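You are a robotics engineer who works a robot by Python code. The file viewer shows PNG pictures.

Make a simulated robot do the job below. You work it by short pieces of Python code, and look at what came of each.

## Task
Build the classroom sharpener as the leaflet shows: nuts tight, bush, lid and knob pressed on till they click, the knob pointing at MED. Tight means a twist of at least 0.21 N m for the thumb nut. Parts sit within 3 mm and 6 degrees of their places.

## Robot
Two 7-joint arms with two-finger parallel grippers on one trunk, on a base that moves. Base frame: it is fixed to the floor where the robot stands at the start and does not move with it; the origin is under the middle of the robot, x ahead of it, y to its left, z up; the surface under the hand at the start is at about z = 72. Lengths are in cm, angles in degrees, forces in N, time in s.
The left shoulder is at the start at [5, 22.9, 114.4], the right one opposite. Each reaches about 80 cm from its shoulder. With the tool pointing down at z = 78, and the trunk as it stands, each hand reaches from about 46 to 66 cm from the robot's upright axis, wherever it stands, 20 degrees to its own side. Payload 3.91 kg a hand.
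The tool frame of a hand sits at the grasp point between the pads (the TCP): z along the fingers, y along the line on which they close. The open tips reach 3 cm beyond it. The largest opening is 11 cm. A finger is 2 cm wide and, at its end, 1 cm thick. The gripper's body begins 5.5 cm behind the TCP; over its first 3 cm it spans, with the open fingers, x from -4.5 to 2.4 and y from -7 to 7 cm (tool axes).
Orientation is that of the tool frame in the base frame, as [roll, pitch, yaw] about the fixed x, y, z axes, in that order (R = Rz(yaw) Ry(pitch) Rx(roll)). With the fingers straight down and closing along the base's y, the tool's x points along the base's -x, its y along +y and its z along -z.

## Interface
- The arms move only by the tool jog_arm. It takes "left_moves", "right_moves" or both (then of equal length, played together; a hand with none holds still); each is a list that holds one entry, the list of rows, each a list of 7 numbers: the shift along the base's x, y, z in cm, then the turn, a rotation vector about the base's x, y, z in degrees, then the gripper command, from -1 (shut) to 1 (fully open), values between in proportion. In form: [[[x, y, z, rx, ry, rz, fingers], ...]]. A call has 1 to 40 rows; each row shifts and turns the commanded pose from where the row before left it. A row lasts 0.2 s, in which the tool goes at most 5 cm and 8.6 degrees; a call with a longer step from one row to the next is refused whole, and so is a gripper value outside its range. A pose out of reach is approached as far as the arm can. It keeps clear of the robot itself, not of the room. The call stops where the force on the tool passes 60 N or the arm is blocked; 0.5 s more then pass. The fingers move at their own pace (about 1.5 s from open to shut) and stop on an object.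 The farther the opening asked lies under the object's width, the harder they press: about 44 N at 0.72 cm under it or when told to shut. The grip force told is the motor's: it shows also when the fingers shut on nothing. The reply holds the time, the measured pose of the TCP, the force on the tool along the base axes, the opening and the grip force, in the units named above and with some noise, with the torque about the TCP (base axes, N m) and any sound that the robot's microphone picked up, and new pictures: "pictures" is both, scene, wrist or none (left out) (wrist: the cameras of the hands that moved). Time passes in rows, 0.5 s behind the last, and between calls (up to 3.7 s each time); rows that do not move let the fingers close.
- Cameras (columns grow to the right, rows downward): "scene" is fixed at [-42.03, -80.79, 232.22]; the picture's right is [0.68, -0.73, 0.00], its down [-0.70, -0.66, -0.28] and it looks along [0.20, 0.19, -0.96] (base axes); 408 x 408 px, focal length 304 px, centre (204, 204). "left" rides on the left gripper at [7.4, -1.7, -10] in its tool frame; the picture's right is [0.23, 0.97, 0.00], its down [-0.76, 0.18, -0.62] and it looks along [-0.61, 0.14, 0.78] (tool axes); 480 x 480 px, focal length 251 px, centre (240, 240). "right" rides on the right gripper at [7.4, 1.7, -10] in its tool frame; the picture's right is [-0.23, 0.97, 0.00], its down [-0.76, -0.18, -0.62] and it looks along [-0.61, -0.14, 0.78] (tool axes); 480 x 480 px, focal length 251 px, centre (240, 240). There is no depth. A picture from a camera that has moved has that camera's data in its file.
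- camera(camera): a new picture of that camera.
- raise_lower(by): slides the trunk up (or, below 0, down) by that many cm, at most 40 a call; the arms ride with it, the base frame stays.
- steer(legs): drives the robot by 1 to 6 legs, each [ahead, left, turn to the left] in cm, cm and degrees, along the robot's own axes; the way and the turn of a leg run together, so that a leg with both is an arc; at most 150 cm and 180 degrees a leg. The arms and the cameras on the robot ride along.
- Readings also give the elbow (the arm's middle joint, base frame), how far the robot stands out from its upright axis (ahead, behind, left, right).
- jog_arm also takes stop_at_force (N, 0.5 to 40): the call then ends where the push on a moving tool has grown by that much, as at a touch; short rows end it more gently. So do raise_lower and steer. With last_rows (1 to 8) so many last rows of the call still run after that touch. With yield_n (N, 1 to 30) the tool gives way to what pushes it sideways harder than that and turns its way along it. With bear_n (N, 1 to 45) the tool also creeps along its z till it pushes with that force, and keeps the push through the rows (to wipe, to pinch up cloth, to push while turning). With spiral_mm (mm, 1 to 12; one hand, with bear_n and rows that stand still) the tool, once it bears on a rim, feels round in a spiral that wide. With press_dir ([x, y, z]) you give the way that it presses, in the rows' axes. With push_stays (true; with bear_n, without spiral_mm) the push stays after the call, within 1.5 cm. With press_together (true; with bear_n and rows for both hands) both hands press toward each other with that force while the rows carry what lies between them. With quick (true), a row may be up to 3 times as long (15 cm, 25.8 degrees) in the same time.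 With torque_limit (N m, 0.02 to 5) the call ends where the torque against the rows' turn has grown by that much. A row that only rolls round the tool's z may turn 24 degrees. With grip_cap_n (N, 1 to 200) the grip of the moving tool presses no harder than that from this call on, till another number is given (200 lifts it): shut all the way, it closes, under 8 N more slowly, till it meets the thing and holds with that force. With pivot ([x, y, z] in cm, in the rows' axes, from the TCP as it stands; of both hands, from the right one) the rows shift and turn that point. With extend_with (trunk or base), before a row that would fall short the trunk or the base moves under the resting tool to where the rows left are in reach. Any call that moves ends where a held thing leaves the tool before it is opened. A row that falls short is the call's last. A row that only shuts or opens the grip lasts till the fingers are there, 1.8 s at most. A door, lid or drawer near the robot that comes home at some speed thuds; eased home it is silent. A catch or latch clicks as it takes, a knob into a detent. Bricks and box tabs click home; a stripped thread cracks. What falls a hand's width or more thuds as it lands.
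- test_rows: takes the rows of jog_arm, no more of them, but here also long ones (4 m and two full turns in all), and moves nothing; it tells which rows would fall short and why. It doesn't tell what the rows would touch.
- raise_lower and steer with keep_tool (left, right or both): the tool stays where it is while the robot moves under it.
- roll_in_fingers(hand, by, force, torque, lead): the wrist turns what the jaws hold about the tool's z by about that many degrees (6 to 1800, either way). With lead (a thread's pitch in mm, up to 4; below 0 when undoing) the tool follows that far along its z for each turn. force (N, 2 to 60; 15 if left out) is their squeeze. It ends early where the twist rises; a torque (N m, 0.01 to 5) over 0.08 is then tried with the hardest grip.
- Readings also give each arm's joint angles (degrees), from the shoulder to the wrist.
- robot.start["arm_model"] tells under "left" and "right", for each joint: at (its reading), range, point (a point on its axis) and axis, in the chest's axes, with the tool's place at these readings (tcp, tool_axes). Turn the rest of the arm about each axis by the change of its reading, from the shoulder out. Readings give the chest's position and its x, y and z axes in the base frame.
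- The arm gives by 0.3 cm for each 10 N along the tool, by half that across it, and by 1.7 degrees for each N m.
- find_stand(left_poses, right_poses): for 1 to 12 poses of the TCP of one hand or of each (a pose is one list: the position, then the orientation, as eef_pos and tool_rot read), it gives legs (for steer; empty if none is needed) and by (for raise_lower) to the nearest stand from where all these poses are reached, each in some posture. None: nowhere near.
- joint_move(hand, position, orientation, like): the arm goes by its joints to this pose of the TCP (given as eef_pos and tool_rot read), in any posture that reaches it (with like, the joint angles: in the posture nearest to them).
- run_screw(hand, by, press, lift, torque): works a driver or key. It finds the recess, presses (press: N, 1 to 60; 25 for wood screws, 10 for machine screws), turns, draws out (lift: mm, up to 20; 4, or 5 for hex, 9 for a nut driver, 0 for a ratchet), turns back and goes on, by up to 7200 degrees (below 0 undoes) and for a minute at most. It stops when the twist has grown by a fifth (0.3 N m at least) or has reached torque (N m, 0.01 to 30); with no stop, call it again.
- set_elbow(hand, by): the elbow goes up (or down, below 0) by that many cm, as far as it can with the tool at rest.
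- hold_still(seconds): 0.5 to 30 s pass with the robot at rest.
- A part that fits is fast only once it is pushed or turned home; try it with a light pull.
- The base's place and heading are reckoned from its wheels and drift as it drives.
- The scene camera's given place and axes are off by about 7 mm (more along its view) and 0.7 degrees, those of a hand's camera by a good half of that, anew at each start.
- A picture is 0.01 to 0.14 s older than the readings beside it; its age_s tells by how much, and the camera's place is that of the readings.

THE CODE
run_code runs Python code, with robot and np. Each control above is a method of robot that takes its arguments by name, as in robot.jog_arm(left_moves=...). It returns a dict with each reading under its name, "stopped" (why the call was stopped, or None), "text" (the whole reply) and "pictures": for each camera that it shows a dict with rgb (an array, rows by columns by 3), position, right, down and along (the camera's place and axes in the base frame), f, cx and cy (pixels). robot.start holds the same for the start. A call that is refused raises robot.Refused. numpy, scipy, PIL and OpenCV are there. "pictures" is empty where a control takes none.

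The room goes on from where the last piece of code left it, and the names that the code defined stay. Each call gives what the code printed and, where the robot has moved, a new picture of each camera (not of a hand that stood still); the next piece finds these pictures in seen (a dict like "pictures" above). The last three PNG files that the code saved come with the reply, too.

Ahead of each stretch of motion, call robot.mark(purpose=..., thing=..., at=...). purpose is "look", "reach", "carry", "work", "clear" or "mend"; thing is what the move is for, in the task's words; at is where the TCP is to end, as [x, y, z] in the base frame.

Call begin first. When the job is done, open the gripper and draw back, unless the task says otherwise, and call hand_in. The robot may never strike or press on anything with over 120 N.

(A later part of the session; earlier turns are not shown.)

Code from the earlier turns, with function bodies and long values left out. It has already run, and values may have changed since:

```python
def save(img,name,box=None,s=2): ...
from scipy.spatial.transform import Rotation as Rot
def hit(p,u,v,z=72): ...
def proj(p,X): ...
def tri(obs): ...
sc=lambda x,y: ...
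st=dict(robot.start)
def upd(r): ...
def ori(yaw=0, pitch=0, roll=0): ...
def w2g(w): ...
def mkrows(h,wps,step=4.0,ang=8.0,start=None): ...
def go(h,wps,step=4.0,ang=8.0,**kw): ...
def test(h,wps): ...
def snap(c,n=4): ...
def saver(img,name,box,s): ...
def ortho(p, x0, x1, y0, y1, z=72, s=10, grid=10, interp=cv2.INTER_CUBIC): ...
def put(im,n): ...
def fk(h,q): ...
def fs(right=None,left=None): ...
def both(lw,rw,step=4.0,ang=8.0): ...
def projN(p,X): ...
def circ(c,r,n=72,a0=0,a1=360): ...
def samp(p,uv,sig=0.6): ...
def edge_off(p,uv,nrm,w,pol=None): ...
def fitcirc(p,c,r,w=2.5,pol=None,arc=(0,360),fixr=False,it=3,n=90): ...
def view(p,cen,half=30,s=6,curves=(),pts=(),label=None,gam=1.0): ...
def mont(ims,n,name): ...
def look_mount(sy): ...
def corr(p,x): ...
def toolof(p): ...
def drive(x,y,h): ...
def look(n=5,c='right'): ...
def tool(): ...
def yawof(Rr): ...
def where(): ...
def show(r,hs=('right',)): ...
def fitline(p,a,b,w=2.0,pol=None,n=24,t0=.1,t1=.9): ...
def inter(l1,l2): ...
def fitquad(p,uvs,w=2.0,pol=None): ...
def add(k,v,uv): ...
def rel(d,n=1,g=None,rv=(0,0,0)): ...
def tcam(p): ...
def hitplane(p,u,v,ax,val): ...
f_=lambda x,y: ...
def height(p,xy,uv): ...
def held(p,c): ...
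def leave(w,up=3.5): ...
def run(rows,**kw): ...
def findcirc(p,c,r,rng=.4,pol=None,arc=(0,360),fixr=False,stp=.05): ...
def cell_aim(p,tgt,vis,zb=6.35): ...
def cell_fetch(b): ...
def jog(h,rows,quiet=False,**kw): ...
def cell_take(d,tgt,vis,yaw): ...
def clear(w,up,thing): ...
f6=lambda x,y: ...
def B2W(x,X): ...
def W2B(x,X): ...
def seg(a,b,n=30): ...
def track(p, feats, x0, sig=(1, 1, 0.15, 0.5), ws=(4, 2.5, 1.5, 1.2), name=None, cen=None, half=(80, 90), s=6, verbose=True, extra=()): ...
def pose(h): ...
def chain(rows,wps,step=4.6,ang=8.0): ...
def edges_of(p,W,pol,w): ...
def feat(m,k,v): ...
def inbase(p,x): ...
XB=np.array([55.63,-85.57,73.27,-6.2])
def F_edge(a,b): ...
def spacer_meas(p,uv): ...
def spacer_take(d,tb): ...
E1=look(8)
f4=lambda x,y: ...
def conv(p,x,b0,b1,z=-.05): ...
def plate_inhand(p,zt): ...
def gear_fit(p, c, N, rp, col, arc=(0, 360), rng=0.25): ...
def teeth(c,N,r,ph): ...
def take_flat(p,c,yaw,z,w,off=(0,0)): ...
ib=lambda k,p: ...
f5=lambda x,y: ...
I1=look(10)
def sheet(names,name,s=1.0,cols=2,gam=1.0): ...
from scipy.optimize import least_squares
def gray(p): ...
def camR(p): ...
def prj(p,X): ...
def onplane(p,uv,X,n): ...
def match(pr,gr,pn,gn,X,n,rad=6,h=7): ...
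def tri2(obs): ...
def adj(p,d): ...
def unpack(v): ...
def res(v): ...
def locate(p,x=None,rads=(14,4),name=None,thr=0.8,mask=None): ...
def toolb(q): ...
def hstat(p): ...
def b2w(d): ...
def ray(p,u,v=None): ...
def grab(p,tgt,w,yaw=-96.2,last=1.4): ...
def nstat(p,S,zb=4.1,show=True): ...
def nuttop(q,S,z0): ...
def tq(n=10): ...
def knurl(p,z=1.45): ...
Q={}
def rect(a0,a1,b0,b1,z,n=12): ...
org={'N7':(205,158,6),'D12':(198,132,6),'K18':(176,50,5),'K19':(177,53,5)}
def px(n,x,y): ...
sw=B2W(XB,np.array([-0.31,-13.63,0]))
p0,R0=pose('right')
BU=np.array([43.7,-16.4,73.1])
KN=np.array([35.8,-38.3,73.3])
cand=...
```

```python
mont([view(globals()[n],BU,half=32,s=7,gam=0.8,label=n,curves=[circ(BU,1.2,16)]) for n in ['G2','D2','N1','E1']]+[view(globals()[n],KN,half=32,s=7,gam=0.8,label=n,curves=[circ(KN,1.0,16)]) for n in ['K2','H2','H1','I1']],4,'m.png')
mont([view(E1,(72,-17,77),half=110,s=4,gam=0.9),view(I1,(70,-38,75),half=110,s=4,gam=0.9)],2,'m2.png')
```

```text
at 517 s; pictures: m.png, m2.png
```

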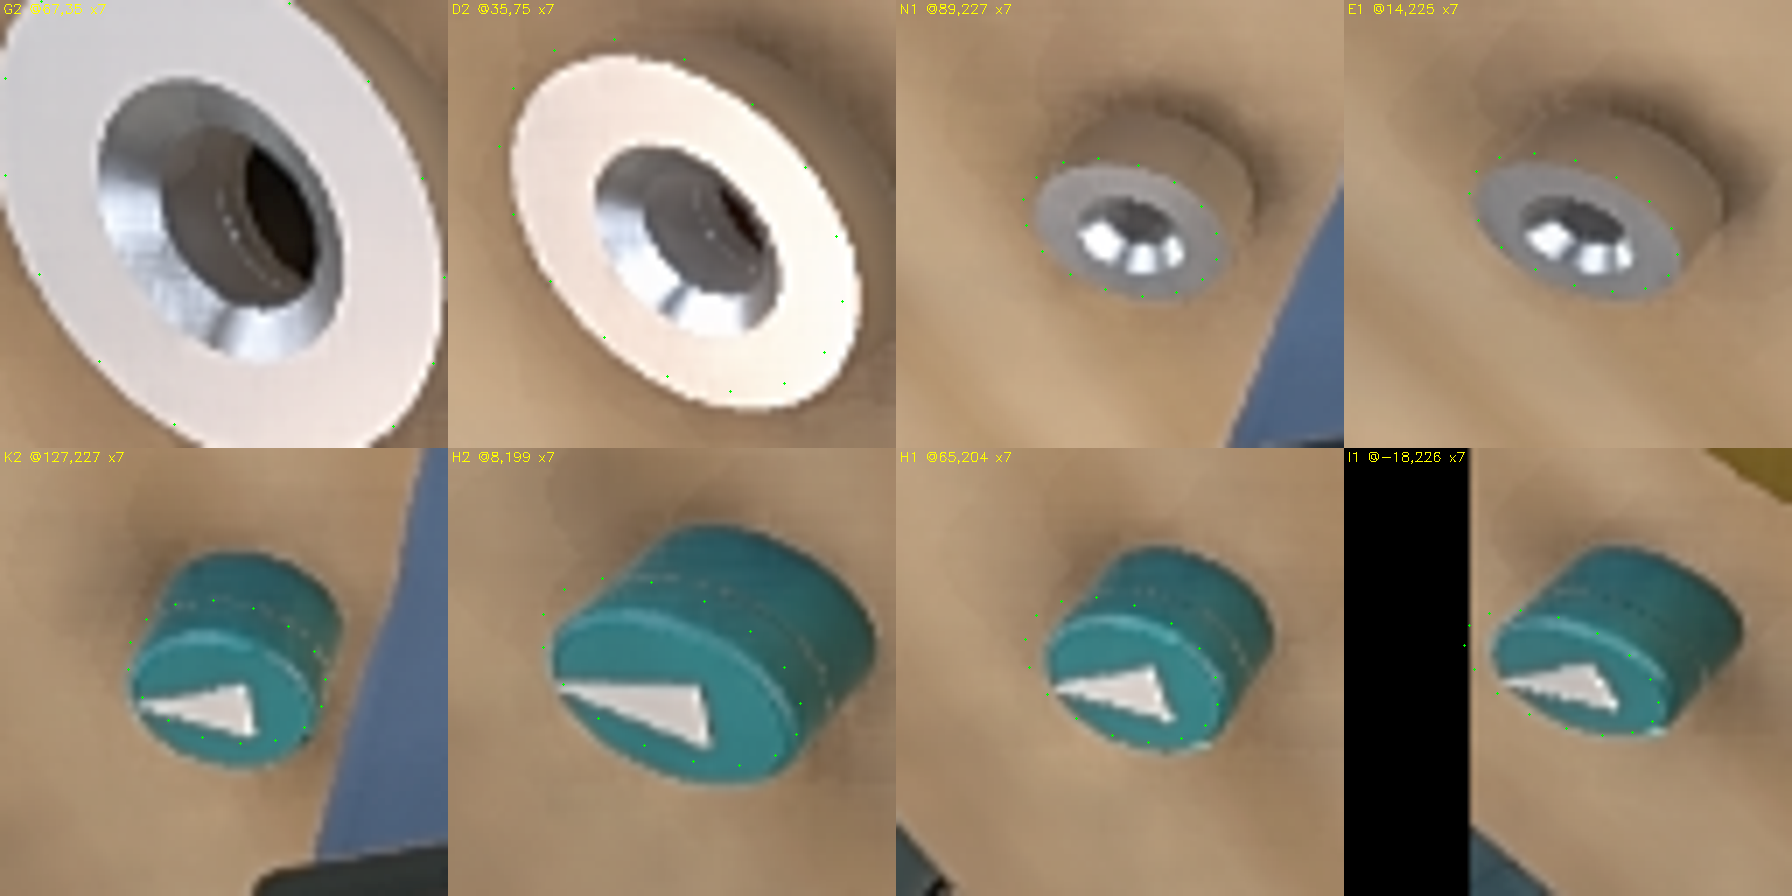

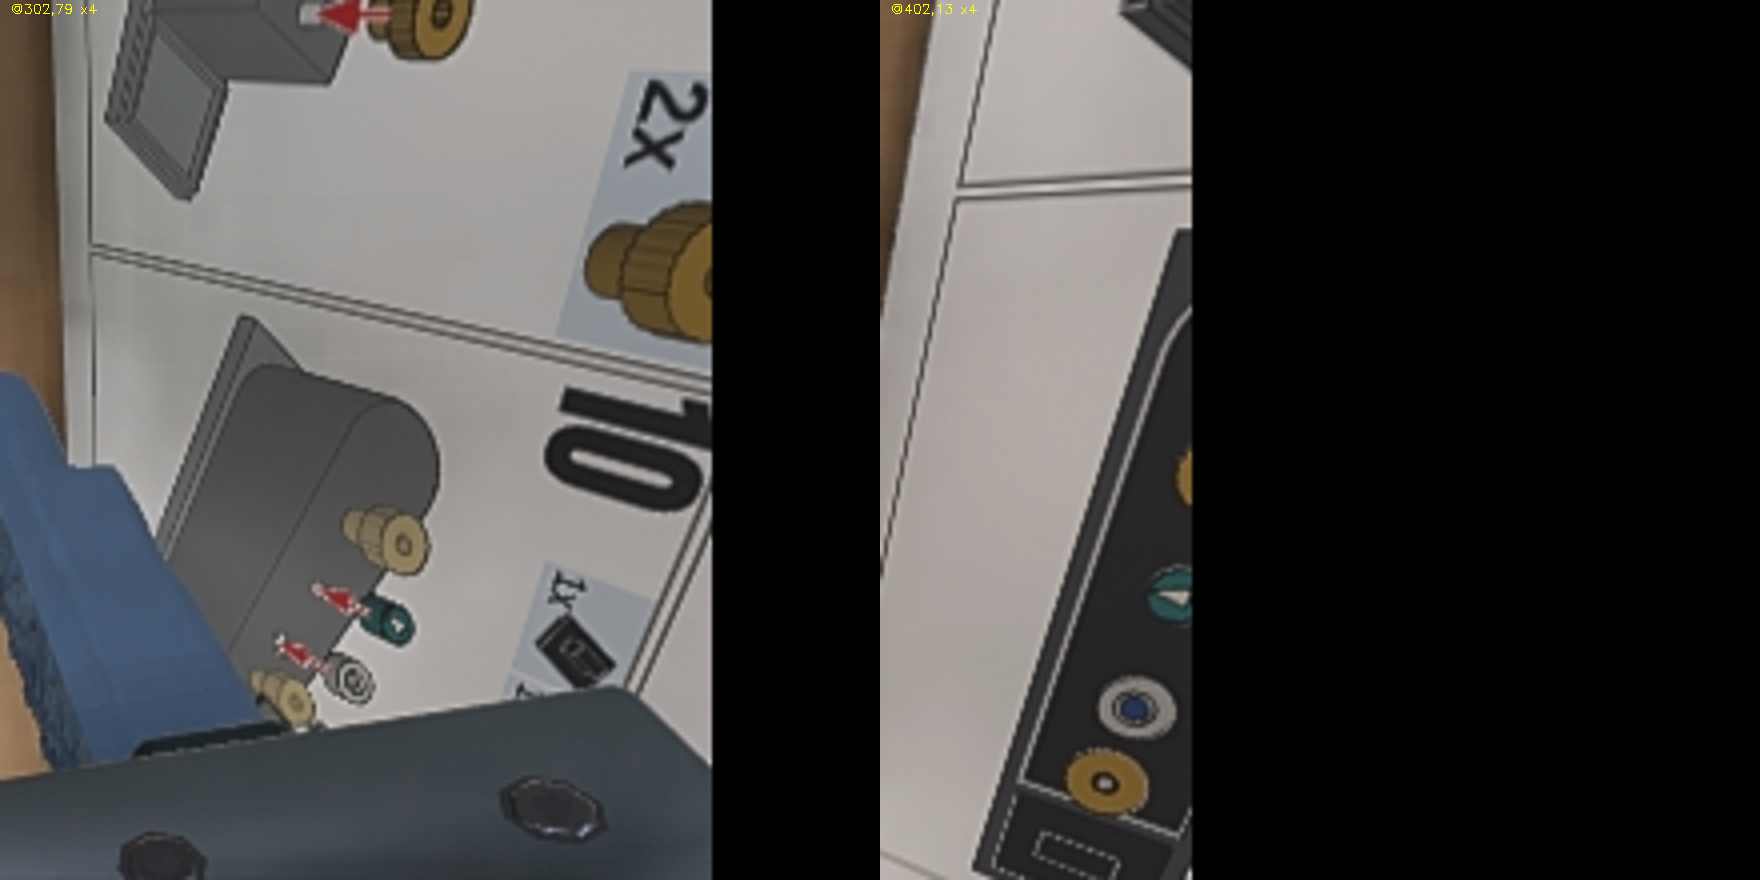

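```python
for z in (73.0,73.15,73.3,73.45):
    o=[]
    for n in ['G2','G1','D8','D2','D7','D1']:
        p_=globals()[n]; c0=findcirc(p_,(43.68,-16.45,73.1),1.22,rng=0.3,fixr=True,stp=0.1)[0]
        c=hit(p_,*prj(p_,c0)[0],z); f_=fitcirc(p_,c,1.22,w=4); o.append(np.r_[f_[0][:2],f_[1]])
    o=np.array(o); print(z,np.round(o.mean(0),2),np.round(o.std(0),3))
print(np.round(o,2))
org.update({'K2':(127,227,7),'H2':(8,199,7),'H1':(65,204,7),'I1':(-18,226,7)})
for n in ['K2','H2','H1','I1']: Q[n]=globals()[n]
print(tri([px('H2',556-448,686-448),px('H1',1054-896,690-448),px('I1',1503-1344,683-448)]))
for n,pts in (('K2',[(136,705-448),(245,684-448),(254,739-448)]),('H2',[(556-448,686-448),(700-448,686-448),(711-448,749-448)]),('H1',[(1054-896,690-448),(1154-896,665-448),(1174-896,722-448)])):
    P=[hit(*px(n,*c),73.8) for c in pts]; d=P[0]-(P[1]+P[2])/2; print(n,np.round(P,2).tolist(),np.degrees(np.arctan2(d[1],d[0])))
cB=np.array([43.68,-16.45,73.2])
mont([view(globals()[n],cB,half=25,s=12,gam=0.8,label=n,curves=[circ(findcirc(globals()[n],cB,1.22,rng=0.3,fixr=True)[0]-np.array([0,0,dz]),1.22,24) for dz in (0,0.8,1.2)]) for n in ['N1','E1']],2,'m.png')
```

```text
73.0 [ 43.69 -16.46   1.23] [0.07 0.08 0.01]
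73.15 [ 43.76 -16.46   1.21] [0.07 0.07 0.01]
73.3 [ 43.82 -16.46   1.2 ] [0.07 0.08 0.01]
73.45 [ 43.89 -16.46   1.19] [0.07 0.08 0.01]
[[ 43.83 -16.45   1.18]
 [ 43.85 -16.58   1.19]
 [ 43.78 -16.49   1.2 ]
 [ 43.94 -16.54   1.19]
 [ 43.96 -16.34   1.19]
 [ 43.96 -16.39   1.19]]
(array([ 34.76, -38.26,  73.21]), [array([ 1.5, -1.2]), array([-0.6,  0.1]), array([-0.3,  0.9])])
K2 [[35.07, -37.96, 73.8], [36.25, -38.05, 73.8], [35.95, -38.76, 73.8]] 156.66723760850067
H2 [[35.29, -37.96, 73.8], [36.48, -38.06, 73.8], [36.19, -38.71, 73.8]] 157.50528478320936
H1 [[35.4, -37.97, 73.8], [36.63, -38.03, 73.8], [36.34, -38.75, 73.8]] 158.91958626601905
at 517 s; pictures: m.png
```

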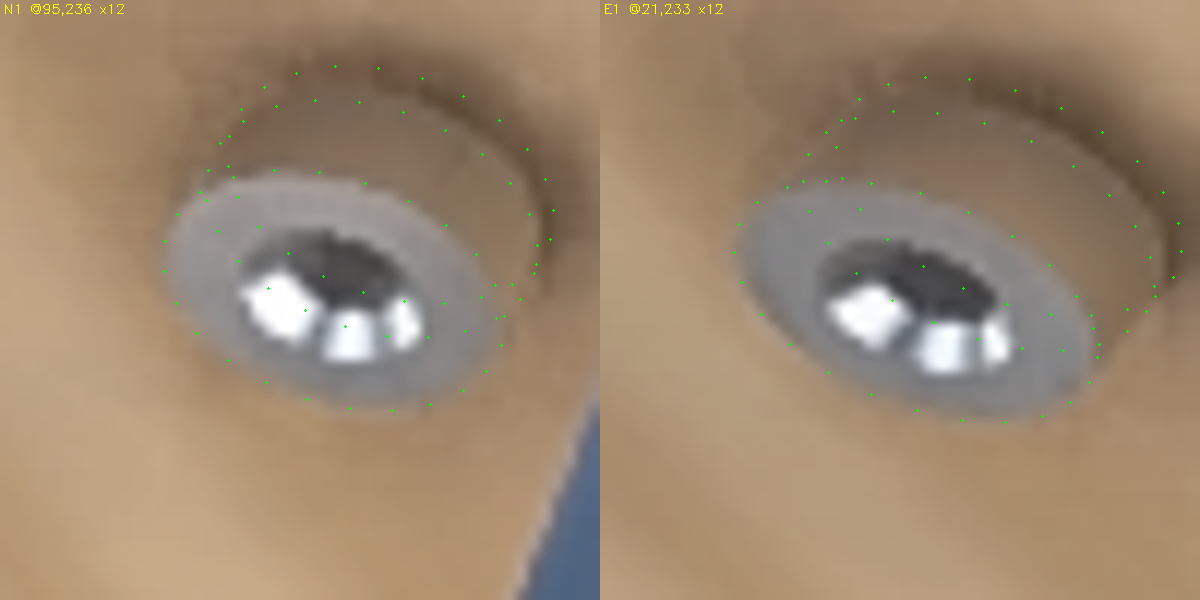

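```python
p0,R0=pose('right'); print(p0,yawof(R0))
robot.mark(purpose='clear',thing='second thumb nut',at=[float(p0[0]),float(p0[1]),87.2])
g=w2g(4.1)
rows0=rel((0,0,3.6),2,g=g)
rows=chain(rows0,[((51,-80,87.6),ori(104),g,4.8),((47,-52,85),ori(180),g,4.8),((44,-21,80),ori(248),g,4.8),((43.55,-16.5,78.1),ori(263.8),g,2.6)])
print(len(rows),robot.test_rows(right_moves=[rows])['text'])
jog('right',rows[:2],quiet=True)
K22=look(6)
robot.mark(purpose='reach',thing='bush',at=[43.55,-16.5,75.5])
run(rows[2:])
U1=look(8)
b=findcirc(U1,(43.55,-16.5,73.3),1.2,rng=0.5,fixr=True); print(b,fitcirc(U1,b[0],1.2,arc=(120,420)),fitcirc(U1,b[0],0.62))
put(view(U1,b[0],half=40,s=9,curves=[circ(b[0],1.2,24),circ(b[0],0.62,12)],gam=0.8),'v.png')
print(st['right_elbow'])
```

```text
[ 54.21 -95.24  83.53] 59.26730821408889
29 right hand would fall short: row 27, 28, 29 (row 27: joint 1, 2 at its end (1 is at the shoulder); short by 3.8 cm and 8.0 degrees; another posture of the arm reaches the last pose; with extend_with the robot looks for a place from which the rows are in reach)
NOT RUN: right hand would fall short: row 24, 25, 26, 27 (row 24: joint 1, 2 at its end (1 is at the shoulder); short by 0.3 cm and 1.0 degrees; another posture of the arm reaches the last pose; with extend_with the robot looks for a place from which the rows are in reach)
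numpy/_core/fromnumeric.py:3860: RuntimeWarning: Mean of empty slice.
  return _methods._mean(a, axis=axis, dtype=dtype,
numpy/_core/_methods.py:144: RuntimeWarning: invalid value encountered in scalar divide
  ret = ret.dtype.type(ret / rcount)
(array([ 43.05, -16.95,  73.3 ]), 1.2, nan) (array([ 43.05, -16.95,  73.3 ]), np.float64(1.2), nan) (array([ 43.05, -16.95,  73.3 ]), np.float64(0.62), nan)
[28.94, -80.11, 99.96]
at 518 s; pictures: scene, right, v.png
```

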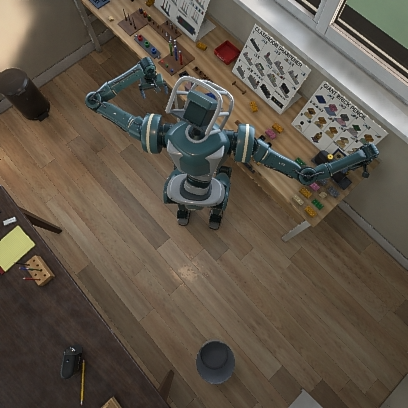

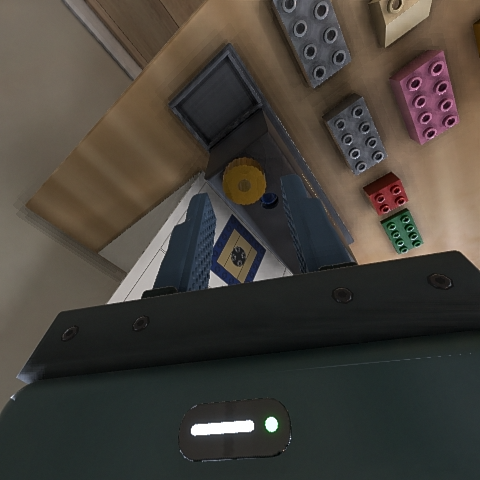

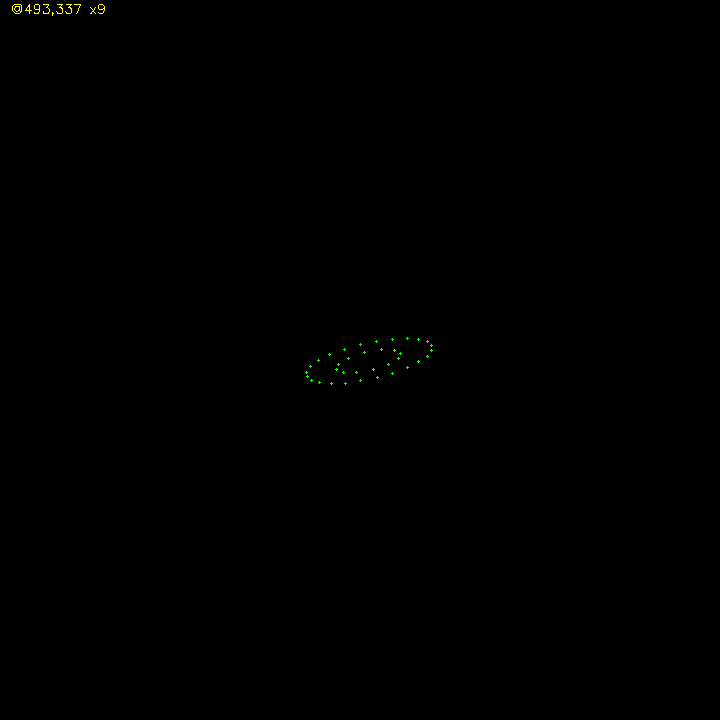

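```python
print(st['right_joint angles'],[ (j['range']) for j in robot.start['arm_model']['right']['joints']] if 'joints' in robot.start['arm_model']['right'] else robot.start['arm_model']['right'])
g=w2g(4.1)
end=((43.55,-16.5,78.1),ori(263.8),g,3.0)
V={
'A':[((51,-82,87.6),ori(59),g,4.8),((48,-62,86),ori(75),g,4.8),((46,-42,83),ori(160),g,4.8),((44,-21,80),ori(245),g,4.8),end],
'B':[((51,-82,87.6),ori(40),g,4.8),((48,-62,86),ori(60),g,4.8),((46,-42,83),ori(150),g,4.8),((44,-21,80),ori(245),g,4.8),end],
'C':[((55,-75,88),ori(70),g,4.8),((57,-52,86),ori(120),g,4.8),((53,-30,83),ori(200),g,4.8),((45,-19,80),ori(250),g,4.8),end],
'D':[((50,-88,87.4),ori(70),g,4.8),((51,-75,81),ori(100),g,4.8),((55,-52,80),ori(150),g,4.8),((52,-30,80),ori(210),g,4.8),((45,-19,79),ori(250),g,4.8),end],
}
for k_,w in V.items():
    rows=chain([],w); print(k_,len(rows),robot.test_rows(right_moves=[rows])['text'] if len(rows)<=40 else '')
```

```text
[-54.1, 65.3, 85.4, 55.8, -118.6, 104.1, 93.4] {'at': [61.21, 87.42, -30.15, 126.95, -71.13, 115.16, -136.88], 'range': [[-66.0, 170.0], [-23.0, 147.0], [-147.0, 147.0], [2.0, 144.0], [-164.0, 164.0], [-115.0, 115.0], [-172.0, 172.0]], 'point': [[5.0, -16.46, 0.0], [5.0, -22.9, 0.0], [5.37, -32.19, -0.2], [7.94, -53.82, 0.36], [15.37, -49.45, 5.03], [28.84, -36.84, 13.71], [28.85, -36.83, 8.21]], 'axis': [[0.0, -1.0, 0.0], [-0.4815, 0.0, -0.8764], [0.0394, -0.999, -0.0217], [-0.5152, -0.0389, 0.8562], [0.6605, 0.6186, 0.4255], [-0.6835, 0.73, -0.0003], [0.0005, 0.0001, -1.0]], 'slides': [False, False, False, False, False, False, False], 'tcp': [28.85, -36.83, -5.29], 'tool_axes': [[-1.0, 0.0001, -0.0005], [0.0001, 1.0, 0.0001], [0.0005, 0.0001, -1.0]]}
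A 33 right hand would fall short: row 29, 30, 31, 32, 33 (row 29: joint 1, 2 at its end (1 is at the shoulder); short by 1.8 cm and 7.0 degrees; another posture of the arm reaches the last pose; with extend_with the robot looks for a place from which the rows are in reach)
B 35 right hand would fall short: row 30, 31, 32, 33, 34, 35 (row 30: joint 1, 2 at its end (1 is at the shoulder); short by 0.3 cm and 1.0 degrees; another posture of the arm reaches the last pose; with extend_with the robot looks for a place from which the rows are in reach)
C 32 right hand would fall short: row 28, 29, 30, 31, 32 (row 28: joint 1, 2 at its end (1 is at the shoulder); short by 2.1 cm and 7.0 degrees; another posture of the arm reaches the last pose; with extend_with the robot looks for a place from which the rows are in reach)
D 29 right hand would fall short: row 24, 25, 26, 27, 28, 29 (row 24: joint 1, 2 at its end (1 is at the shoulder); short by 0.4 cm and 1.0 degrees; another posture of the arm reaches the last pose; with extend_with the robot looks for a place from which the rows are in reach)
at 518 s; pictures: scene
```

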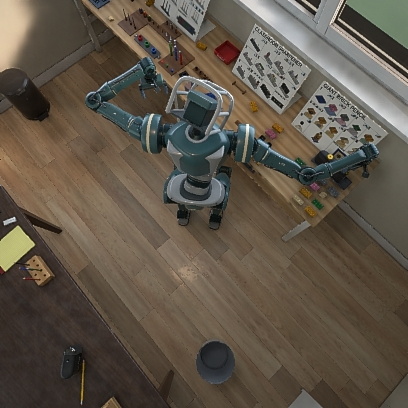

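```python
AM=robot.start['arm_model']['right']
def fk(qd):
    Rm=np.eye(3); t=np.zeros(3); pts=[]
    for i in range(7):
        P=np.array(AM['point'][i]); pts.append(Rm@P+t)
        Ri=Rot.from_rotvec(np.array(AM['axis'][i])/np.linalg.norm(AM['axis'][i])*np.radians(qd[i]-AM['at'][i])).as_matrix()
        t=t+Rm@(P-Ri@P); Rm=Rm@Ri
    C=np.array(st['chest axes']).T; c=np.array(st['chest position'])
    return C@(Rm@np.array(AM['tcp'])+t)+c, C@Rm@np.array(AM['tool_axes']).T, (C@np.array(pts).T).T+c
q0=np.array(st['right_joint angles']); P,Rm_,pts=fk(q0); print(P,st['right_eef_pos'],pts[3],st['right_elbow'],np.round(Rm_,2),np.round(pose('right')[1].as_matrix(),2))
lo,hi=np.array(AM['range']).T
def ik(pos,Rt,like,w=0.02):
    f=lambda q: np.r_[(fk(q)[0]-pos),np.degrees((Rot.from_matrix(fk(q)[1])*Rt.inv()).as_rotvec())*0.5,(q-like)*w*0.05]
    return least_squares(f,np.clip(like,lo+1,hi-1),bounds=(lo,hi)).x
def showpath(qa,qb,n=11):
    for s in np.linspace(0,1,n):
        P,Rm_,pts=fk(qa+(qb-qa)*s); tip=P+3*Rm_[:,2]; cam=P+Rm_@[8.5,1.5,-10]
        print(round(s,1),'tcp',np.round(P,1),'tilt',round(np.degrees(np.arccos(-Rm_[2,2]))),'cam',np.round(cam,1),'elbow',np.round(pts[3],1),'wrist',np.round(pts[5],1))
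qb=ik(np.array([43.5,-17.5,84]),ori(-96.2),np.array([70,45,-75,115,-108,90,15.])); print(np.round(qb,1)); showpath(q0,qb)
```

```text
[ 54.28 -95.07  87.04] [54.22, -95.17, 87.05] [ 28.97 -80.04  99.54] [28.94, -80.11, 99.96] [[-0.51 -0.86  0.  ]
 [-0.86  0.51 -0.  ]
 [-0.   -0.   -1.  ]] [[-0.51 -0.86  0.  ]
 [-0.86  0.51 -0.  ]
 [ 0.   -0.   -1.  ]]
[  74.    29.   -76.3  102.7 -102.4   98.6   22. ]
0.0 tcp [ 54.3 -95.1  87. ] tilt 0 cam [  48.6 -101.6   97. ] elbow [ 29.  -80.   99.5] wrist [ 54.2 -95.  106. ]
0.1 tcp [ 55.3 -89.8  80.8] tilt 6 cam [ 51.9 -98.3  90.3] elbow [ 29.2 -78.9  95.9] wrist [ 56.3 -91.4  99.7]
0.2 tcp [ 57.  -82.2  75.2] tilt 12 cam [ 56.3 -92.3  83.8] elbow [ 30.2 -76.9  92.4] wrist [ 59.  -85.4  93.9]
0.3 tcp [ 58.9 -72.5  71.3] tilt 17 cam [ 61.4 -83.3  78.6] elbow [ 32.  -74.2  89.3] wrist [ 61.9 -77.2  89.5]
0.4 tcp [ 60.3 -61.4  69.6] tilt 22 cam [ 66.1 -71.6  75.7] elbow [ 34.5 -70.7  87.1] wrist [ 64.3 -67.1  87.3]
0.5 tcp [ 60.6 -49.7  70.3] tilt 25 cam [ 69.2 -58.   75.8] elbow [ 37.4 -66.7  85.9] wrist [ 65.4 -56.   87.5]
0.6 tcp [ 59.1 -38.8  72.8] tilt 25 cam [ 69.8 -43.9  78.7] elbow [ 40.5 -62.4  86. ] wrist [ 64.6 -44.8  90. ]
0.7 tcp [ 56.  -29.5  76.4] tilt 23 cam [ 67.1 -30.9  83.4] elbow [ 43.6 -58.   87.4] wrist [ 61.5 -34.7  93.9]
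0.8 tcp [ 51.7 -22.7  80. ] tilt 18 cam [ 61.4 -20.2  88.5] elbow [ 46.3 -53.7  90.1] wrist [ 56.3 -26.5  98. ]
0.9 tcp [ 47.1 -18.7  82.6] tilt 11 cam [ 53.8 -12.9  92.4] elbow [ 48.4 -49.9  94.1] wrist [ 49.9 -20.8 101.3]
code151:18: RuntimeWarning: invalid value encountered in arccos
  print(round(s,1),'tcp',np.round(P,1),'tilt',round(np.degrees(np.arccos(-Rm_[2,2]))),'cam',np.round(cam,1),'elbow',np.round(pts[3],1),'wrist',np.round(pts[5],1))
Traceback (most recent call last):
  File "code151", line 19, in <module>
    qb=ik(np.array([43.5,-17.5,84]),ori(-96.2),np.array([70,45,-75,115,-108,90,15.])); print(np.round(qb,1)); showpath(q0,qb)
                                                                                                              ~~~~~~~~^^^^^^^
  File "code151", line 18, in showpath
    print(round(s,1),'tcp',np.round(P,1),'tilt',round(np.degrees(np.arccos(-Rm_[2,2]))),'cam',np.round(cam,1),'elbow',np.round(pts[3],1),'wrist',np.round(pts[5],1))
                                                ~~~~~^^^^^^^^^^^^^^^^^^^^^^^^^^^^^^^^^^
ValueError: cannot convert float NaN to integer
at 518 s; pictures: none, as the robot has not moved
```

```python
def ikq1(pos,Rt,like,q1):
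    f=lambda q: np.r_[(fk(q)[0]-pos),np.degrees((Rot.from_matrix(fk(q)[1])*Rt.inv()).as_rotvec())*0.5,(q[0]-q1)]
    return least_squares(f,like).x
P0,R0_,_=fk(q0); qq=q0.copy(); SW=[]
for q1 in range(-60,61,10):
    qq=ikq1(P0,Rot.from_matrix(R0_),qq,q1); SW.append(qq); print(np.round(qq),np.round(fk(qq)[2][3],1))
def jac(q):
    P,Rm_,_=fk(q); J=np.zeros((6,7))
    for i in range(7):
        d=q.copy(); d[i]+=0.01; P2,R2,_=fk(d); J[:3,i]=(P2-P)/0.01; J[3:,i]=np.degrees(Rot.from_matrix(R2@Rm_.T).as_rotvec())/0.01
    return J
def simrows(q,rows):
    q=q.copy(); out=[]
    for r in rows:
        for s in range(4):
            q=q+np.linalg.pinv(jac(q))@(np.array(r[:6])/4)
        out.append(q.copy())
    return np.array(out)
rows=chain([],[((51,-80,87.6),ori(104),g,4.8),((47,-52,85),ori(180),g,4.8),((44,-21,80),ori(248),g,4.8),((43.55,-16.5,78.1),ori(263.8),g,2.6)])
for qs in SW[::1]:
    o=simrows(qs,rows); print('start',round(qs[0]),'end',np.round(o[-1]),'min elbow z',round(min(fk(q_)[2][3][2] for q_ in o),1))
```

```text
[ -60.   65.   86.   56. -114.  102.   95.] [ 28.5 -80.4 100.6]
[ -50.   65.   85.   56. -122.  106.   92.] [ 29.3 -79.8  98.9]
[ -40.   65.   84.   56. -131.  109.   90.] [ 30.3 -79.   97.3]
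[ -30.   64.   83.   56. -141.  112.   86.] [ 31.6 -78.   96. ]
[ -20.   64.   83.   56. -151.  115.   82.] [ 33.  -76.9  94.9]
[ -10.   63.   83.   56. -161.  117.   78.] [ 34.5 -75.7  94.1]
[  -0.   63.   83.   56. -172.  118.   72.] [ 36.2 -74.3  93.7]
[  10.   62.   83.   56. -184.  118.   67.] [ 38.  -73.   93.6]
[  20.   61.   83.   56. -196.  117.   61.] [ 39.7 -71.6  94. ]
[  30.   61.   84.   56. -207.  115.   56.] [ 41.4 -70.3  94.8]
[  40.   60.   85.   56. -219.  113.   52.] [ 43.  -69.   95.9]
[  50.   60.   86.   56. -229.  109.   48.] [ 44.4 -67.9  97.5]
[  60.   60.   87.   56. -240.  105.   44.] [ 45.6 -67.   99.3]
start -60 end [-83. 158.  64.  99. -86.  66.  25.] min elbow z 97.3
start -50 end [-79. 161.  58.  99. -82.  62.  25.] min elbow z 94.3
start -40 end [-75. 164.  53.  99. -77.  57.  24.] min elbow z 91.2
start -30 end [  51.   20.  -58.  100. -127.  110.   13.] min elbow z 87.3
start -20 end [  47.   18.  -52.  100. -131.  113.    9.] min elbow z 84.7
start -10 end [  43.   15.  -47.  100. -137.  117.    6.] min elbow z 81.7
start 0 end [  40.   11.  -42.   99. -143.  120.    1.] min elbow z 79.3
start 10 end [  36.    6.  -36.   99. -151.  123.   -5.] min elbow z 78.1
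start 20 end [  33.    1.  -30.   99. -160.  126.  -12.] min elbow z 77.4
start 30 end [  29.   -6.  -23.   99. -172.  128.  -21.] min elbow z 77.2
start 40 end [  27.  -14.  -16.   98. -185.  128.  -32.] min elbow z 77.5
start 50 end [  25.  -24.   -8.   98. -201.  126.  -45.] min elbow z 78.5
start 60 end [  24.  -39.    6.   98. -222.  118.  -60.] min elbow z 81.6
at 518 s; pictures: none, as the robot has not moved
```

```python
robot.mark(purpose='reach',thing='bush',at=[43.55,-16.5,75.5])
r=robot.set_elbow(hand='right',by=-4.5); upd(r); print(r['stopped'],r['right_joint angles'],r['right_elbow'],r['right_eef_pos'])
rows=chain([],[((51,-80,87.6),ori(104),g,4.8),((47,-52,85),ori(180),g,4.8),((44,-21,80),ori(248),g,4.8),((43.55,-16.5,78.1),ori(263.8),g,2.6)])
print(len(rows),robot.test_rows(right_moves=[rows])['text'])
o=simrows(np.array(r['right_joint angles']),rows)
for q_ in o[::3]: print(np.round(q_),np.round(fk(q_)[2][3],1))
```

```text
None [-26.9, 64.2, 83.4, 55.6, -143.7, 113.2, 85.1] [32.13, -77.55, 95.75] [54.24, -95.17, 87.06]
27 right hand would fall short: row 25, 26, 27 (row 25: joint 1, 2 at its end (1 is at the shoulder); short by 3.7 cm and 8.0 degrees; another posture of the arm reaches the last pose; with extend_with the robot looks for a place from which the rows are in reach)
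[ -27.   60.   82.   65. -141.  117.   83.] [ 30.7 -77.3  93.9]
[ -28.   52.   79.   88. -134.  125.   75.] [ 27.9 -76.5  90.4]
[ -27.   47.   73.  105. -126.  129.   69.] [ 26.3 -75.5  88.3]
[ -26.   45.   63.  119. -119.  130.   65.] [ 26.1 -74.7  87.2]
[ -23.   47.   50.  130. -113.  127.   62.] [ 27.8 -74.3  87.3]
[ -15.   55.   29.  135. -109.  121.   61.] [ 32.2 -73.9  89.2]
[  15.   55.  -12.  134. -111.  118.   59.] [ 39.6 -68.1  89.4]
[  34.   39.  -35.  125. -121.  121.   46.] [ 43.  -57.6  86.6]
[  46.   25.  -50.  109. -127.  117.   27.] [ 44.1 -48.3  87. ]
at 519 s; pictures: scene
```

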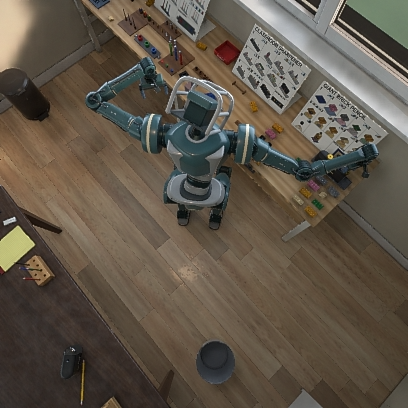

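```python
def tl(yaw,t,az):
    ax=np.array([np.sin(np.radians(az)),-np.cos(np.radians(az)),0])
    return Rot.from_rotvec(ax*t,degrees=True)*ori(yaw)
print(tl(0,20,0).apply([0,0,1]))
VV={}
for t in (0,12,24):
  for xm,zm in ((49,85),(54,85),(52,81)):
    w=[((50.5,-86,87.4),tl(84,t*0.6,-50),g,4.8),((xm,-70,zm),tl(125,t,-30),g,4.8),((xm,-48,min(zm,83)),tl(180,t,0),g,4.8),((45.5,-23,80.5),tl(245,t*0.2,40),g,4.8),((43.55,-16.5,78.1),ori(263.8),g,2.6)]
    rows=chain([],w); VV[(t,xm,zm)]=rows
    print(t,xm,zm,len(rows),robot.test_rows(right_moves=[rows])['text'][:140])
```

```text
[ 0.34  0.   -0.94]
0 49 85 29 right hand would fall short: row 26, 27, 28, 29 (row 26: joint 1, 2 at its end (1 is at the shoulder); short by 1.3 cm and 3.0 degrees; anot
0 54 85 29 right hand would fall short: row 26, 27, 28, 29 (row 26: joint 1, 2 at its end (1 is at the shoulder); short by 1.4 cm and 3.0 degrees; anot
0 52 81 29 right hand would fall short: row 26, 27, 28, 29 (row 26: joint 1, 2 at its end (1 is at the shoulder); short by 1.4 cm and 3.0 degrees; anot
12 49 85 29 right hand would fall short: row 26, 27, 28, 29 (row 26: joint 1, 2 at its end (1 is at the shoulder); short by 0.9 cm and 2.0 degrees; anot
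12 54 85 29 right hand would fall short: row 26, 27, 28, 29 (row 26: joint 1, 2 at its end (1 is at the shoulder); short by 0.9 cm and 2.0 degrees; anot
12 52 81 29 every row is in reach
24 49 85 29 right hand would fall short: row 15, 16 (row 15: joint 4 at its end (1 is at the shoulder); short by 2.2 cm and 5.0 degrees; another posture
24 54 85 29 every row is in reach
24 52 81 29 every row is in reach
at 519 s; pictures: scene
```

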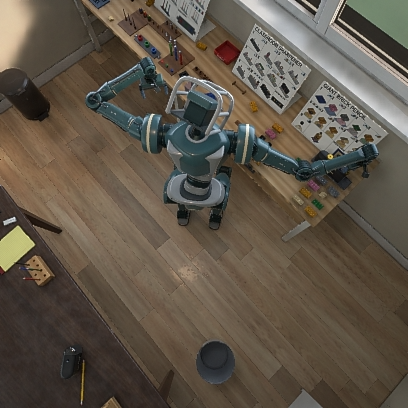

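```python
qc=np.array(st['right_joint angles'])
def simrows2(q,rows,lim=112):
    q=q.copy(); out=[]
    for r in rows:
        for s in range(4):
            J=jac(q); dq=np.linalg.pinv(J)@(np.array(r[:6])/4)
            nv=np.linalg.svd(J)[2][-1]
            if q[5]+dq[5]>lim and abs(nv[5])>0.05: dq=dq+nv*np.clip((lim-q[5]-dq[5])/nv[5],-4,4)
            q=q+dq
        out.append(q.copy())
    return np.array(out)
for key in [(24,54,85),(24,52,81),(12,52,81),(0,52,81)]:
    o=simrows2(qc,VV[key]); print(key,'min elbow z',round(min(fk(q_)[2][3][2] for q_ in o),1),np.round(o[-1]))
    if key==(24,54,85):
        for q_ in o[::3]: print('   ',np.round(q_),np.round(fk(q_)[2][3],1),np.round(fk(q_)[2][5],1))
```

```text
(24, 54, 85) min elbow z 90.3 [-75. 164.  53.  99. -78.  58.  25.]
    [ -38.   58.   84.   70. -133.  112.   89.] [ 28.  -78.6  94.6] [ 52.5 -91.6 106.1]
    [ -43.   45.   83.  102. -130.  111.   86.] [ 21.5 -78.   91. ] [ 47.3 -82.1 105.8]
    [ -43.   43.   73.  117. -129.  107.   82.] [ 20.8 -77.6  90.3] [ 47.2 -73.5 104.1]
    [ -44.   46.   62.  126. -131.  101.   79.] [ 22. -78.  91.] [ 47.  -65.7 102.4]
    [ -44.   54.   50.  134. -130.   97.   76.] [ 25.9 -78.5  93.2] [ 46.  -57.8 101.4]
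    [ -38.   73.   32.  136. -128.   88.   78.] [ 33.8 -77.7  98.9] [ 45.6 -50.1 100.5]
    [ -44.  108.   24.  135. -117.   66.   86.] [ 43.5 -70.1 112.6] [ 44.8 -42.9 100. ]
    [ -56.  131.   35.  130. -105.   56.   76.] [ 47.8 -59.4 116.7] [ 43.9 -35.   99.6]
    [-64. 147.  44. 118. -90.  53.  56.] [ 49.  -49.9 116.7] [ 43.  -26.3  99.1]
    [-72. 160.  52. 104. -80.  56.  33.] [ 48.6 -42.4 114. ] [ 42.2 -18.2  97.4]
(24, 52, 81) min elbow z 88.0 [  53.   21.  -60.  100. -125.  109.   14.]
(12, 52, 81) min elbow z 92.0 [-76. 163.  54.  99. -79.  58.  25.]
(0, 52, 81) min elbow z 94.9 [-78. 162.  57.  99. -81.  61.  26.]
at 519 s; pictures: none, as the robot has not moved
```

```python
t=24
w=[((50.3,-86,87.4),tl(84,t*0.6,-50),g,4.8),((50.5,-76,84.8),tl(108,t,-38),g,4.8),((52,-66,81),tl(132,t,-25),g,4.8),((52,-48,81),tl(180,t,0),g,4.8),((45.5,-23,80.5),tl(245,t*0.2,40),g,4.8),((43.55,-16.5,78.1),ori(263.8),g,2.6)]
rows=chain([],w); o=simrows2(qc,rows); print(len(rows),round(min(fk(q_)[2][3][2] for q_ in o),1),np.round(o[-1]))
r=run(rows)
print(st['right_elbow'])
if np.linalg.norm(np.array(st['right_eef_pos'])-[43.55,-16.5,78.1])<2:
    U1=look(8)
    b=findcirc(U1,(43.55,-16.5,73.3),1.2,rng=0.5,fixr=True); print(b,fitcirc(U1,b[0],1.2,arc=(120,420)),fitcirc(U1,b[0],0.62))
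    put(view(U1,b[0],half=40,s=9,curves=[circ(b[0],1.2,24),circ(b[0],0.62,12)],gam=0.8),'v.png')
```

```text
29 88.0 [  53.   21.  -60.  100. -125.  109.   14.]
t 525.7 stopped: None
right F [0.6, 0.7, -0.4] T [0.02, 0.01, -0.02] w 4.12 gf 0.0 q [59.1, 25.1, -67.8, 98.4, -116.6, 101.1, 16.0] chest z 106.42
TCP [ 43.62 -16.87  77.96] yaw -96.08 lean(deg) x -0.10 y -0.13
[46.79, -46.05, 92.44]
(array([ 43.62, -16.5 ,  73.3 ]), 1.2, 0.2773349423680933) (array([ 43.63, -16.49,  73.3 ]), np.float64(1.1803374177029717), 0.12868319488763577) (array([ 43.65, -16.59,  73.3 ]), np.float64(0.5875553468796209), 0.24181554212481268)
at 526 s; pictures: scene, right, v.png
```

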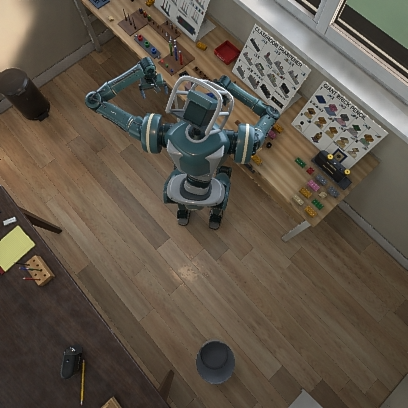

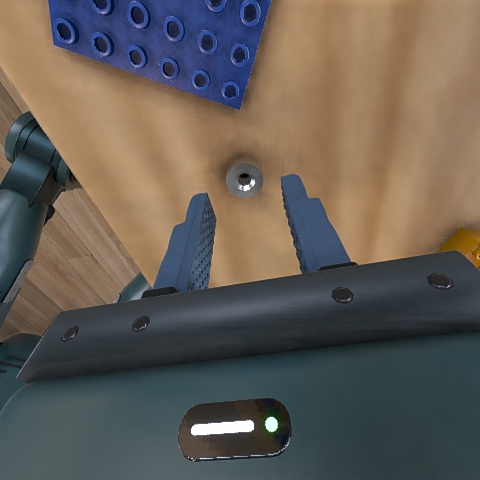

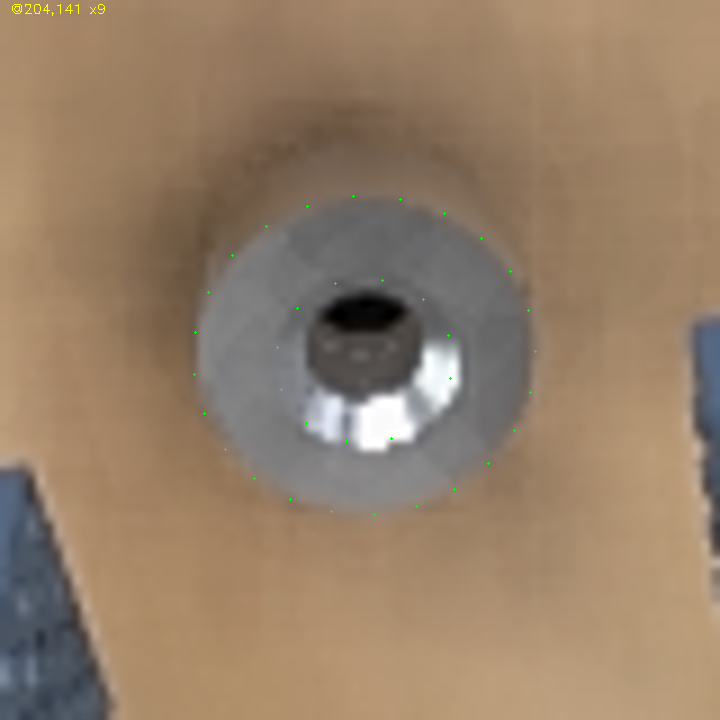

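```python
g=w2g(1.55)
jog('right',rel((0.04,0.22,-1.3),1)+rel((0,0,-1.17),1)+rel((0,0,0),1,g=g))
U2=look(8); Tk=tcam(U2)
zt=toolof(U2)[0][2]-73.25
c,r,e=findcirc(Tk,(0,0,zt),1.19,rng=0.35,fixr=True)[:3]; print(c,r,e,fitcirc(Tk,c,1.19,w=2.5))
put(view(Tk,c,half=40,s=9,curves=[circ(c,1.19,24)],pts=[(0,0,zt)],gam=0.7),'v.png')
```

```text
t 527.5 stopped: None
right F [-0.4, 0.2, -0.1] T [-0.01, -0.01, -0.03] w 2.22 gf 44.0 q [57.3, 24.7, -69.3, 96.3, -118.7, 98.1, 15.0] chest z 106.42
TCP [ 43.72 -16.48  75.55] yaw -96.24 lean(deg) x -0.07 y 0.07
[ 0.12 -0.02  2.3 ] 1.19 0.30397579032568456 (array([ 0.12, -0.  ,  2.3 ]), np.float64(1.1755466124318683), 0.136334756578024)
at 528 s; pictures: scene, right, v.png
```

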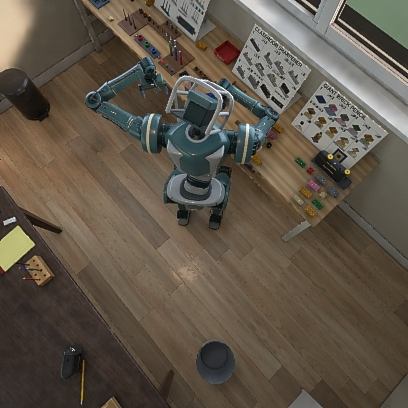

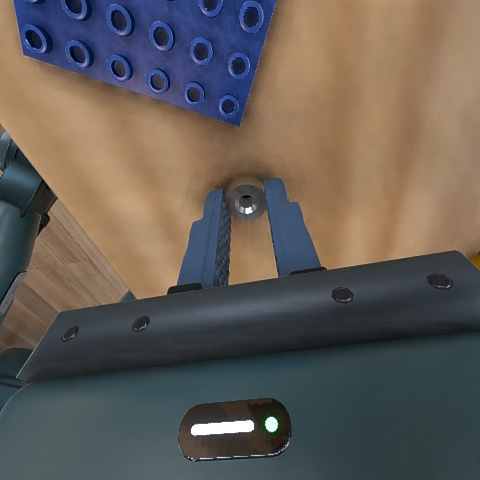

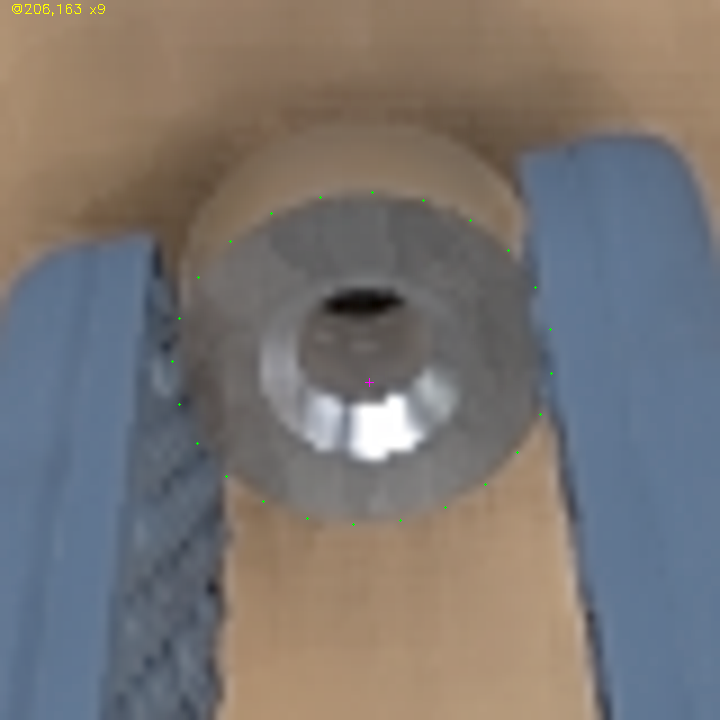

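```python
for n in ('K15','K16','K17','J7'):
    q_=locate(globals()[n]); b=findcirc(q_,(0,-6.45,6.5),0.72,rng=0.2); pn=findcirc(q_,(0,-2.1,7.3),0.38,rng=0.2); print(n,b,pn)
BH=np.array([0.0,-6.45,6.5]); BUS=np.array([0.08,0,2.36])
sw=B2W(XB,BH-np.array([0.3,0.1,0.05]))
tg=sw-ori(-96.2).apply(BUS*[1,1,0]); tg[2]=85.9
robot.mark(purpose='carry',thing='bush',at=[float(tg[0]),float(tg[1]),83.0])
p0,_=pose('right')
rows=chain([],[((p0[0],p0[1]-0.3,p0[2]+2.2),None,None,2.2),((44.5,-23,81),None,None,4),((50.8,-78,87.2),ori(-96.2),None,4.8),((53.6,-89.3,86.9),None,None,3.6),(tuple(tg),None,None,1.2)])
print(len(rows),tg); run(rows)
U3=look(8)
def bstat(p,S,c0,r,zb,show=True,cv=()):
    q=locate(p); pos,Rm=toolb(q); Tk=tcam(p)
    c=findcirc(Tk,c0,r,rng=0.15,fixr=True)[0]; print('part in tool',np.round(c,2),round(fitcirc(Tk,c,r)[1],3))
    er=S-pos-Rm.apply([c[0],c[1],zb])
    print('TCPb',np.round(pos,2),'yaw',round(yawof(Rm),2),'z axis',np.round(np.degrees(Rm.apply([0,0,1])[:2]),2),'target-bottom',np.round(er,2))
    if show: put(view(q,pos+Rm.apply(c),half=60,s=6,curves=list(cv)+[circ(pos+Rm.apply(c),r,24)],gam=0.6),'v.png')
    return q,pos,Rm,er
q,pos,Rm,er=bstat(U3,BH,BUS,1.185,3.6,cv=[circ(BH,0.72,24)]); print(st['right_elbow'])
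```

```text
locate: n 36 left 28 med err 0.27 d [ 0.24  0.01  0.05 -0.09  0.01  0.03]
K15 (array([-0.03, -6.51,  6.5 ]), np.float64(0.7383375134798538), 0.17090154461342497) (array([-0.04, -2.11,  7.3 ]), np.float64(0.39967830668244975), 0.10324211930419784)
locate: n 34 left 25 med err 0.27 d [ 0.33  0.07  0.09 -0.13 -0.03  0.06]
K16 (array([-0.  , -6.51,  6.5 ]), np.float64(0.7326601639723958), 0.18071376722763746) (array([-0.02, -2.11,  7.3 ]), np.float64(0.4008259927542163), 0.17840217966152705)
locate: n 31 left 25 med err 0.3 d [ 0.26 -0.01 -0.03 -0.05 -0.08  0.08]
K17 (array([-0.02, -6.51,  6.5 ]), np.float64(0.740306588186582), 0.16543293918249768) (array([-0.05, -2.13,  7.3 ]), np.float64(0.37470220116692965), 0.21476204921794032)
locate: n 61 left 32 med err 0.19 d [ 0.29  0.04  0.06 -0.06 -0.11  0.06]
J7 (array([ 0.03, -6.46,  6.5 ]), np.float64(0.7316032601760033), 0.16775427541931331) (array([ 0.03, -2.04,  7.3 ]), np.float64(0.3912336139519525), 0.17294103038912023)
23 [ 54.62 -92.13  85.9 ]
t 532.5 stopped: None
right F [-0.2, -0.1, -0.3] T [-0.01, 0.03, -0.03] w 2.22 gf 43.9 q [58.2, 116.0, -87.1, 64.6, -65.8, 73.3, -103.8] chest z 106.45
TCP [ 54.51 -92.13  85.9 ] yaw -96.21 lean(deg) x -0.08 y 0.18
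locate: n 60 left 30 med err 0.17 d [ 0.19  0.02 -0.04 -0.09 -0.04  0.06]
part in tool [ 0.09 -0.    2.36] 1.191
TCPb [-0.2  -6.64 12.6 ] yaw -89.94 z axis [-0.06  0.08] target-bottom [ 0.21  0.09 -2.5 ]
[28.05, -80.46, 113.06]
at 533 s; pictures: scene, right, v.png
```

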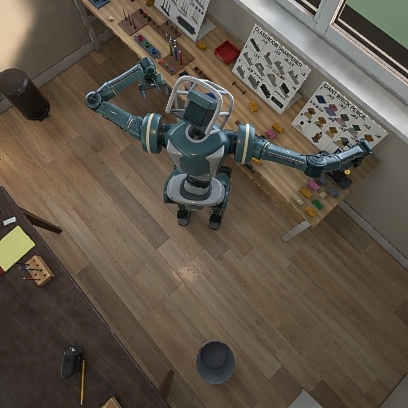

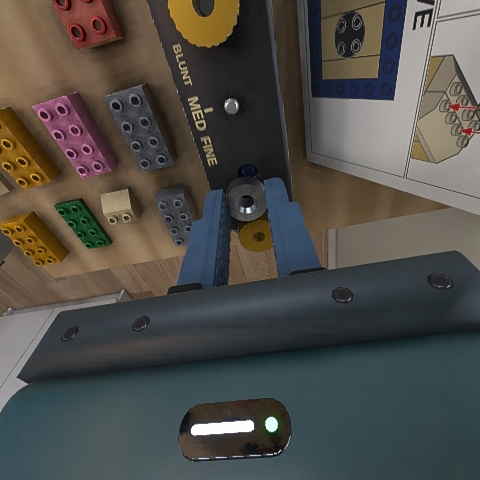

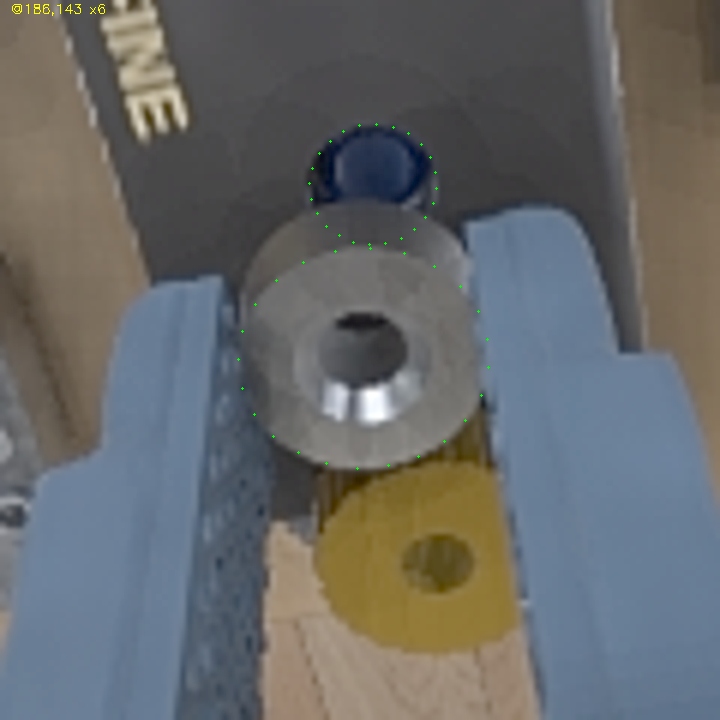

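```python
BH=np.array([-0.02,-6.48,6.5])
dw=b2w([0.16,0.06,0])
jog('right',rel((dw[0],dw[1],-1.0),1)+rel((0,0,-1.05),2))
U4=look(8); q,pos,Rm,er=bstat(U4,BH,BUS,1.185,3.6,cv=[circ(BH,0.72,24)])
```

```text
t 533.6 stopped: None
right F [0.4, 0.1, -1.1] T [0.0, 0.03, 0.02] w 2.22 gf 43.4 q [60.4, 114.5, -90.7, 63.8, -66.0, 71.2, -103.9] chest z 106.28
TCP [ 54.62 -92.05  83.82] yaw -96.23 lean(deg) x -0.07 y 0.07
locate: n 50 left 29 med err 0.19 d [ 0.34  0.03 -0.06 -0.03 -0.04  0.1 ]
part in tool [ 0.09 -0.01  2.36] 1.194
TCPb [ 0.05 -6.52 10.49] yaw -89.93 z axis [-0.03  0.03] target-bottom [-0.06 -0.05 -0.39]
at 534 s; pictures: scene, right, v.png
```

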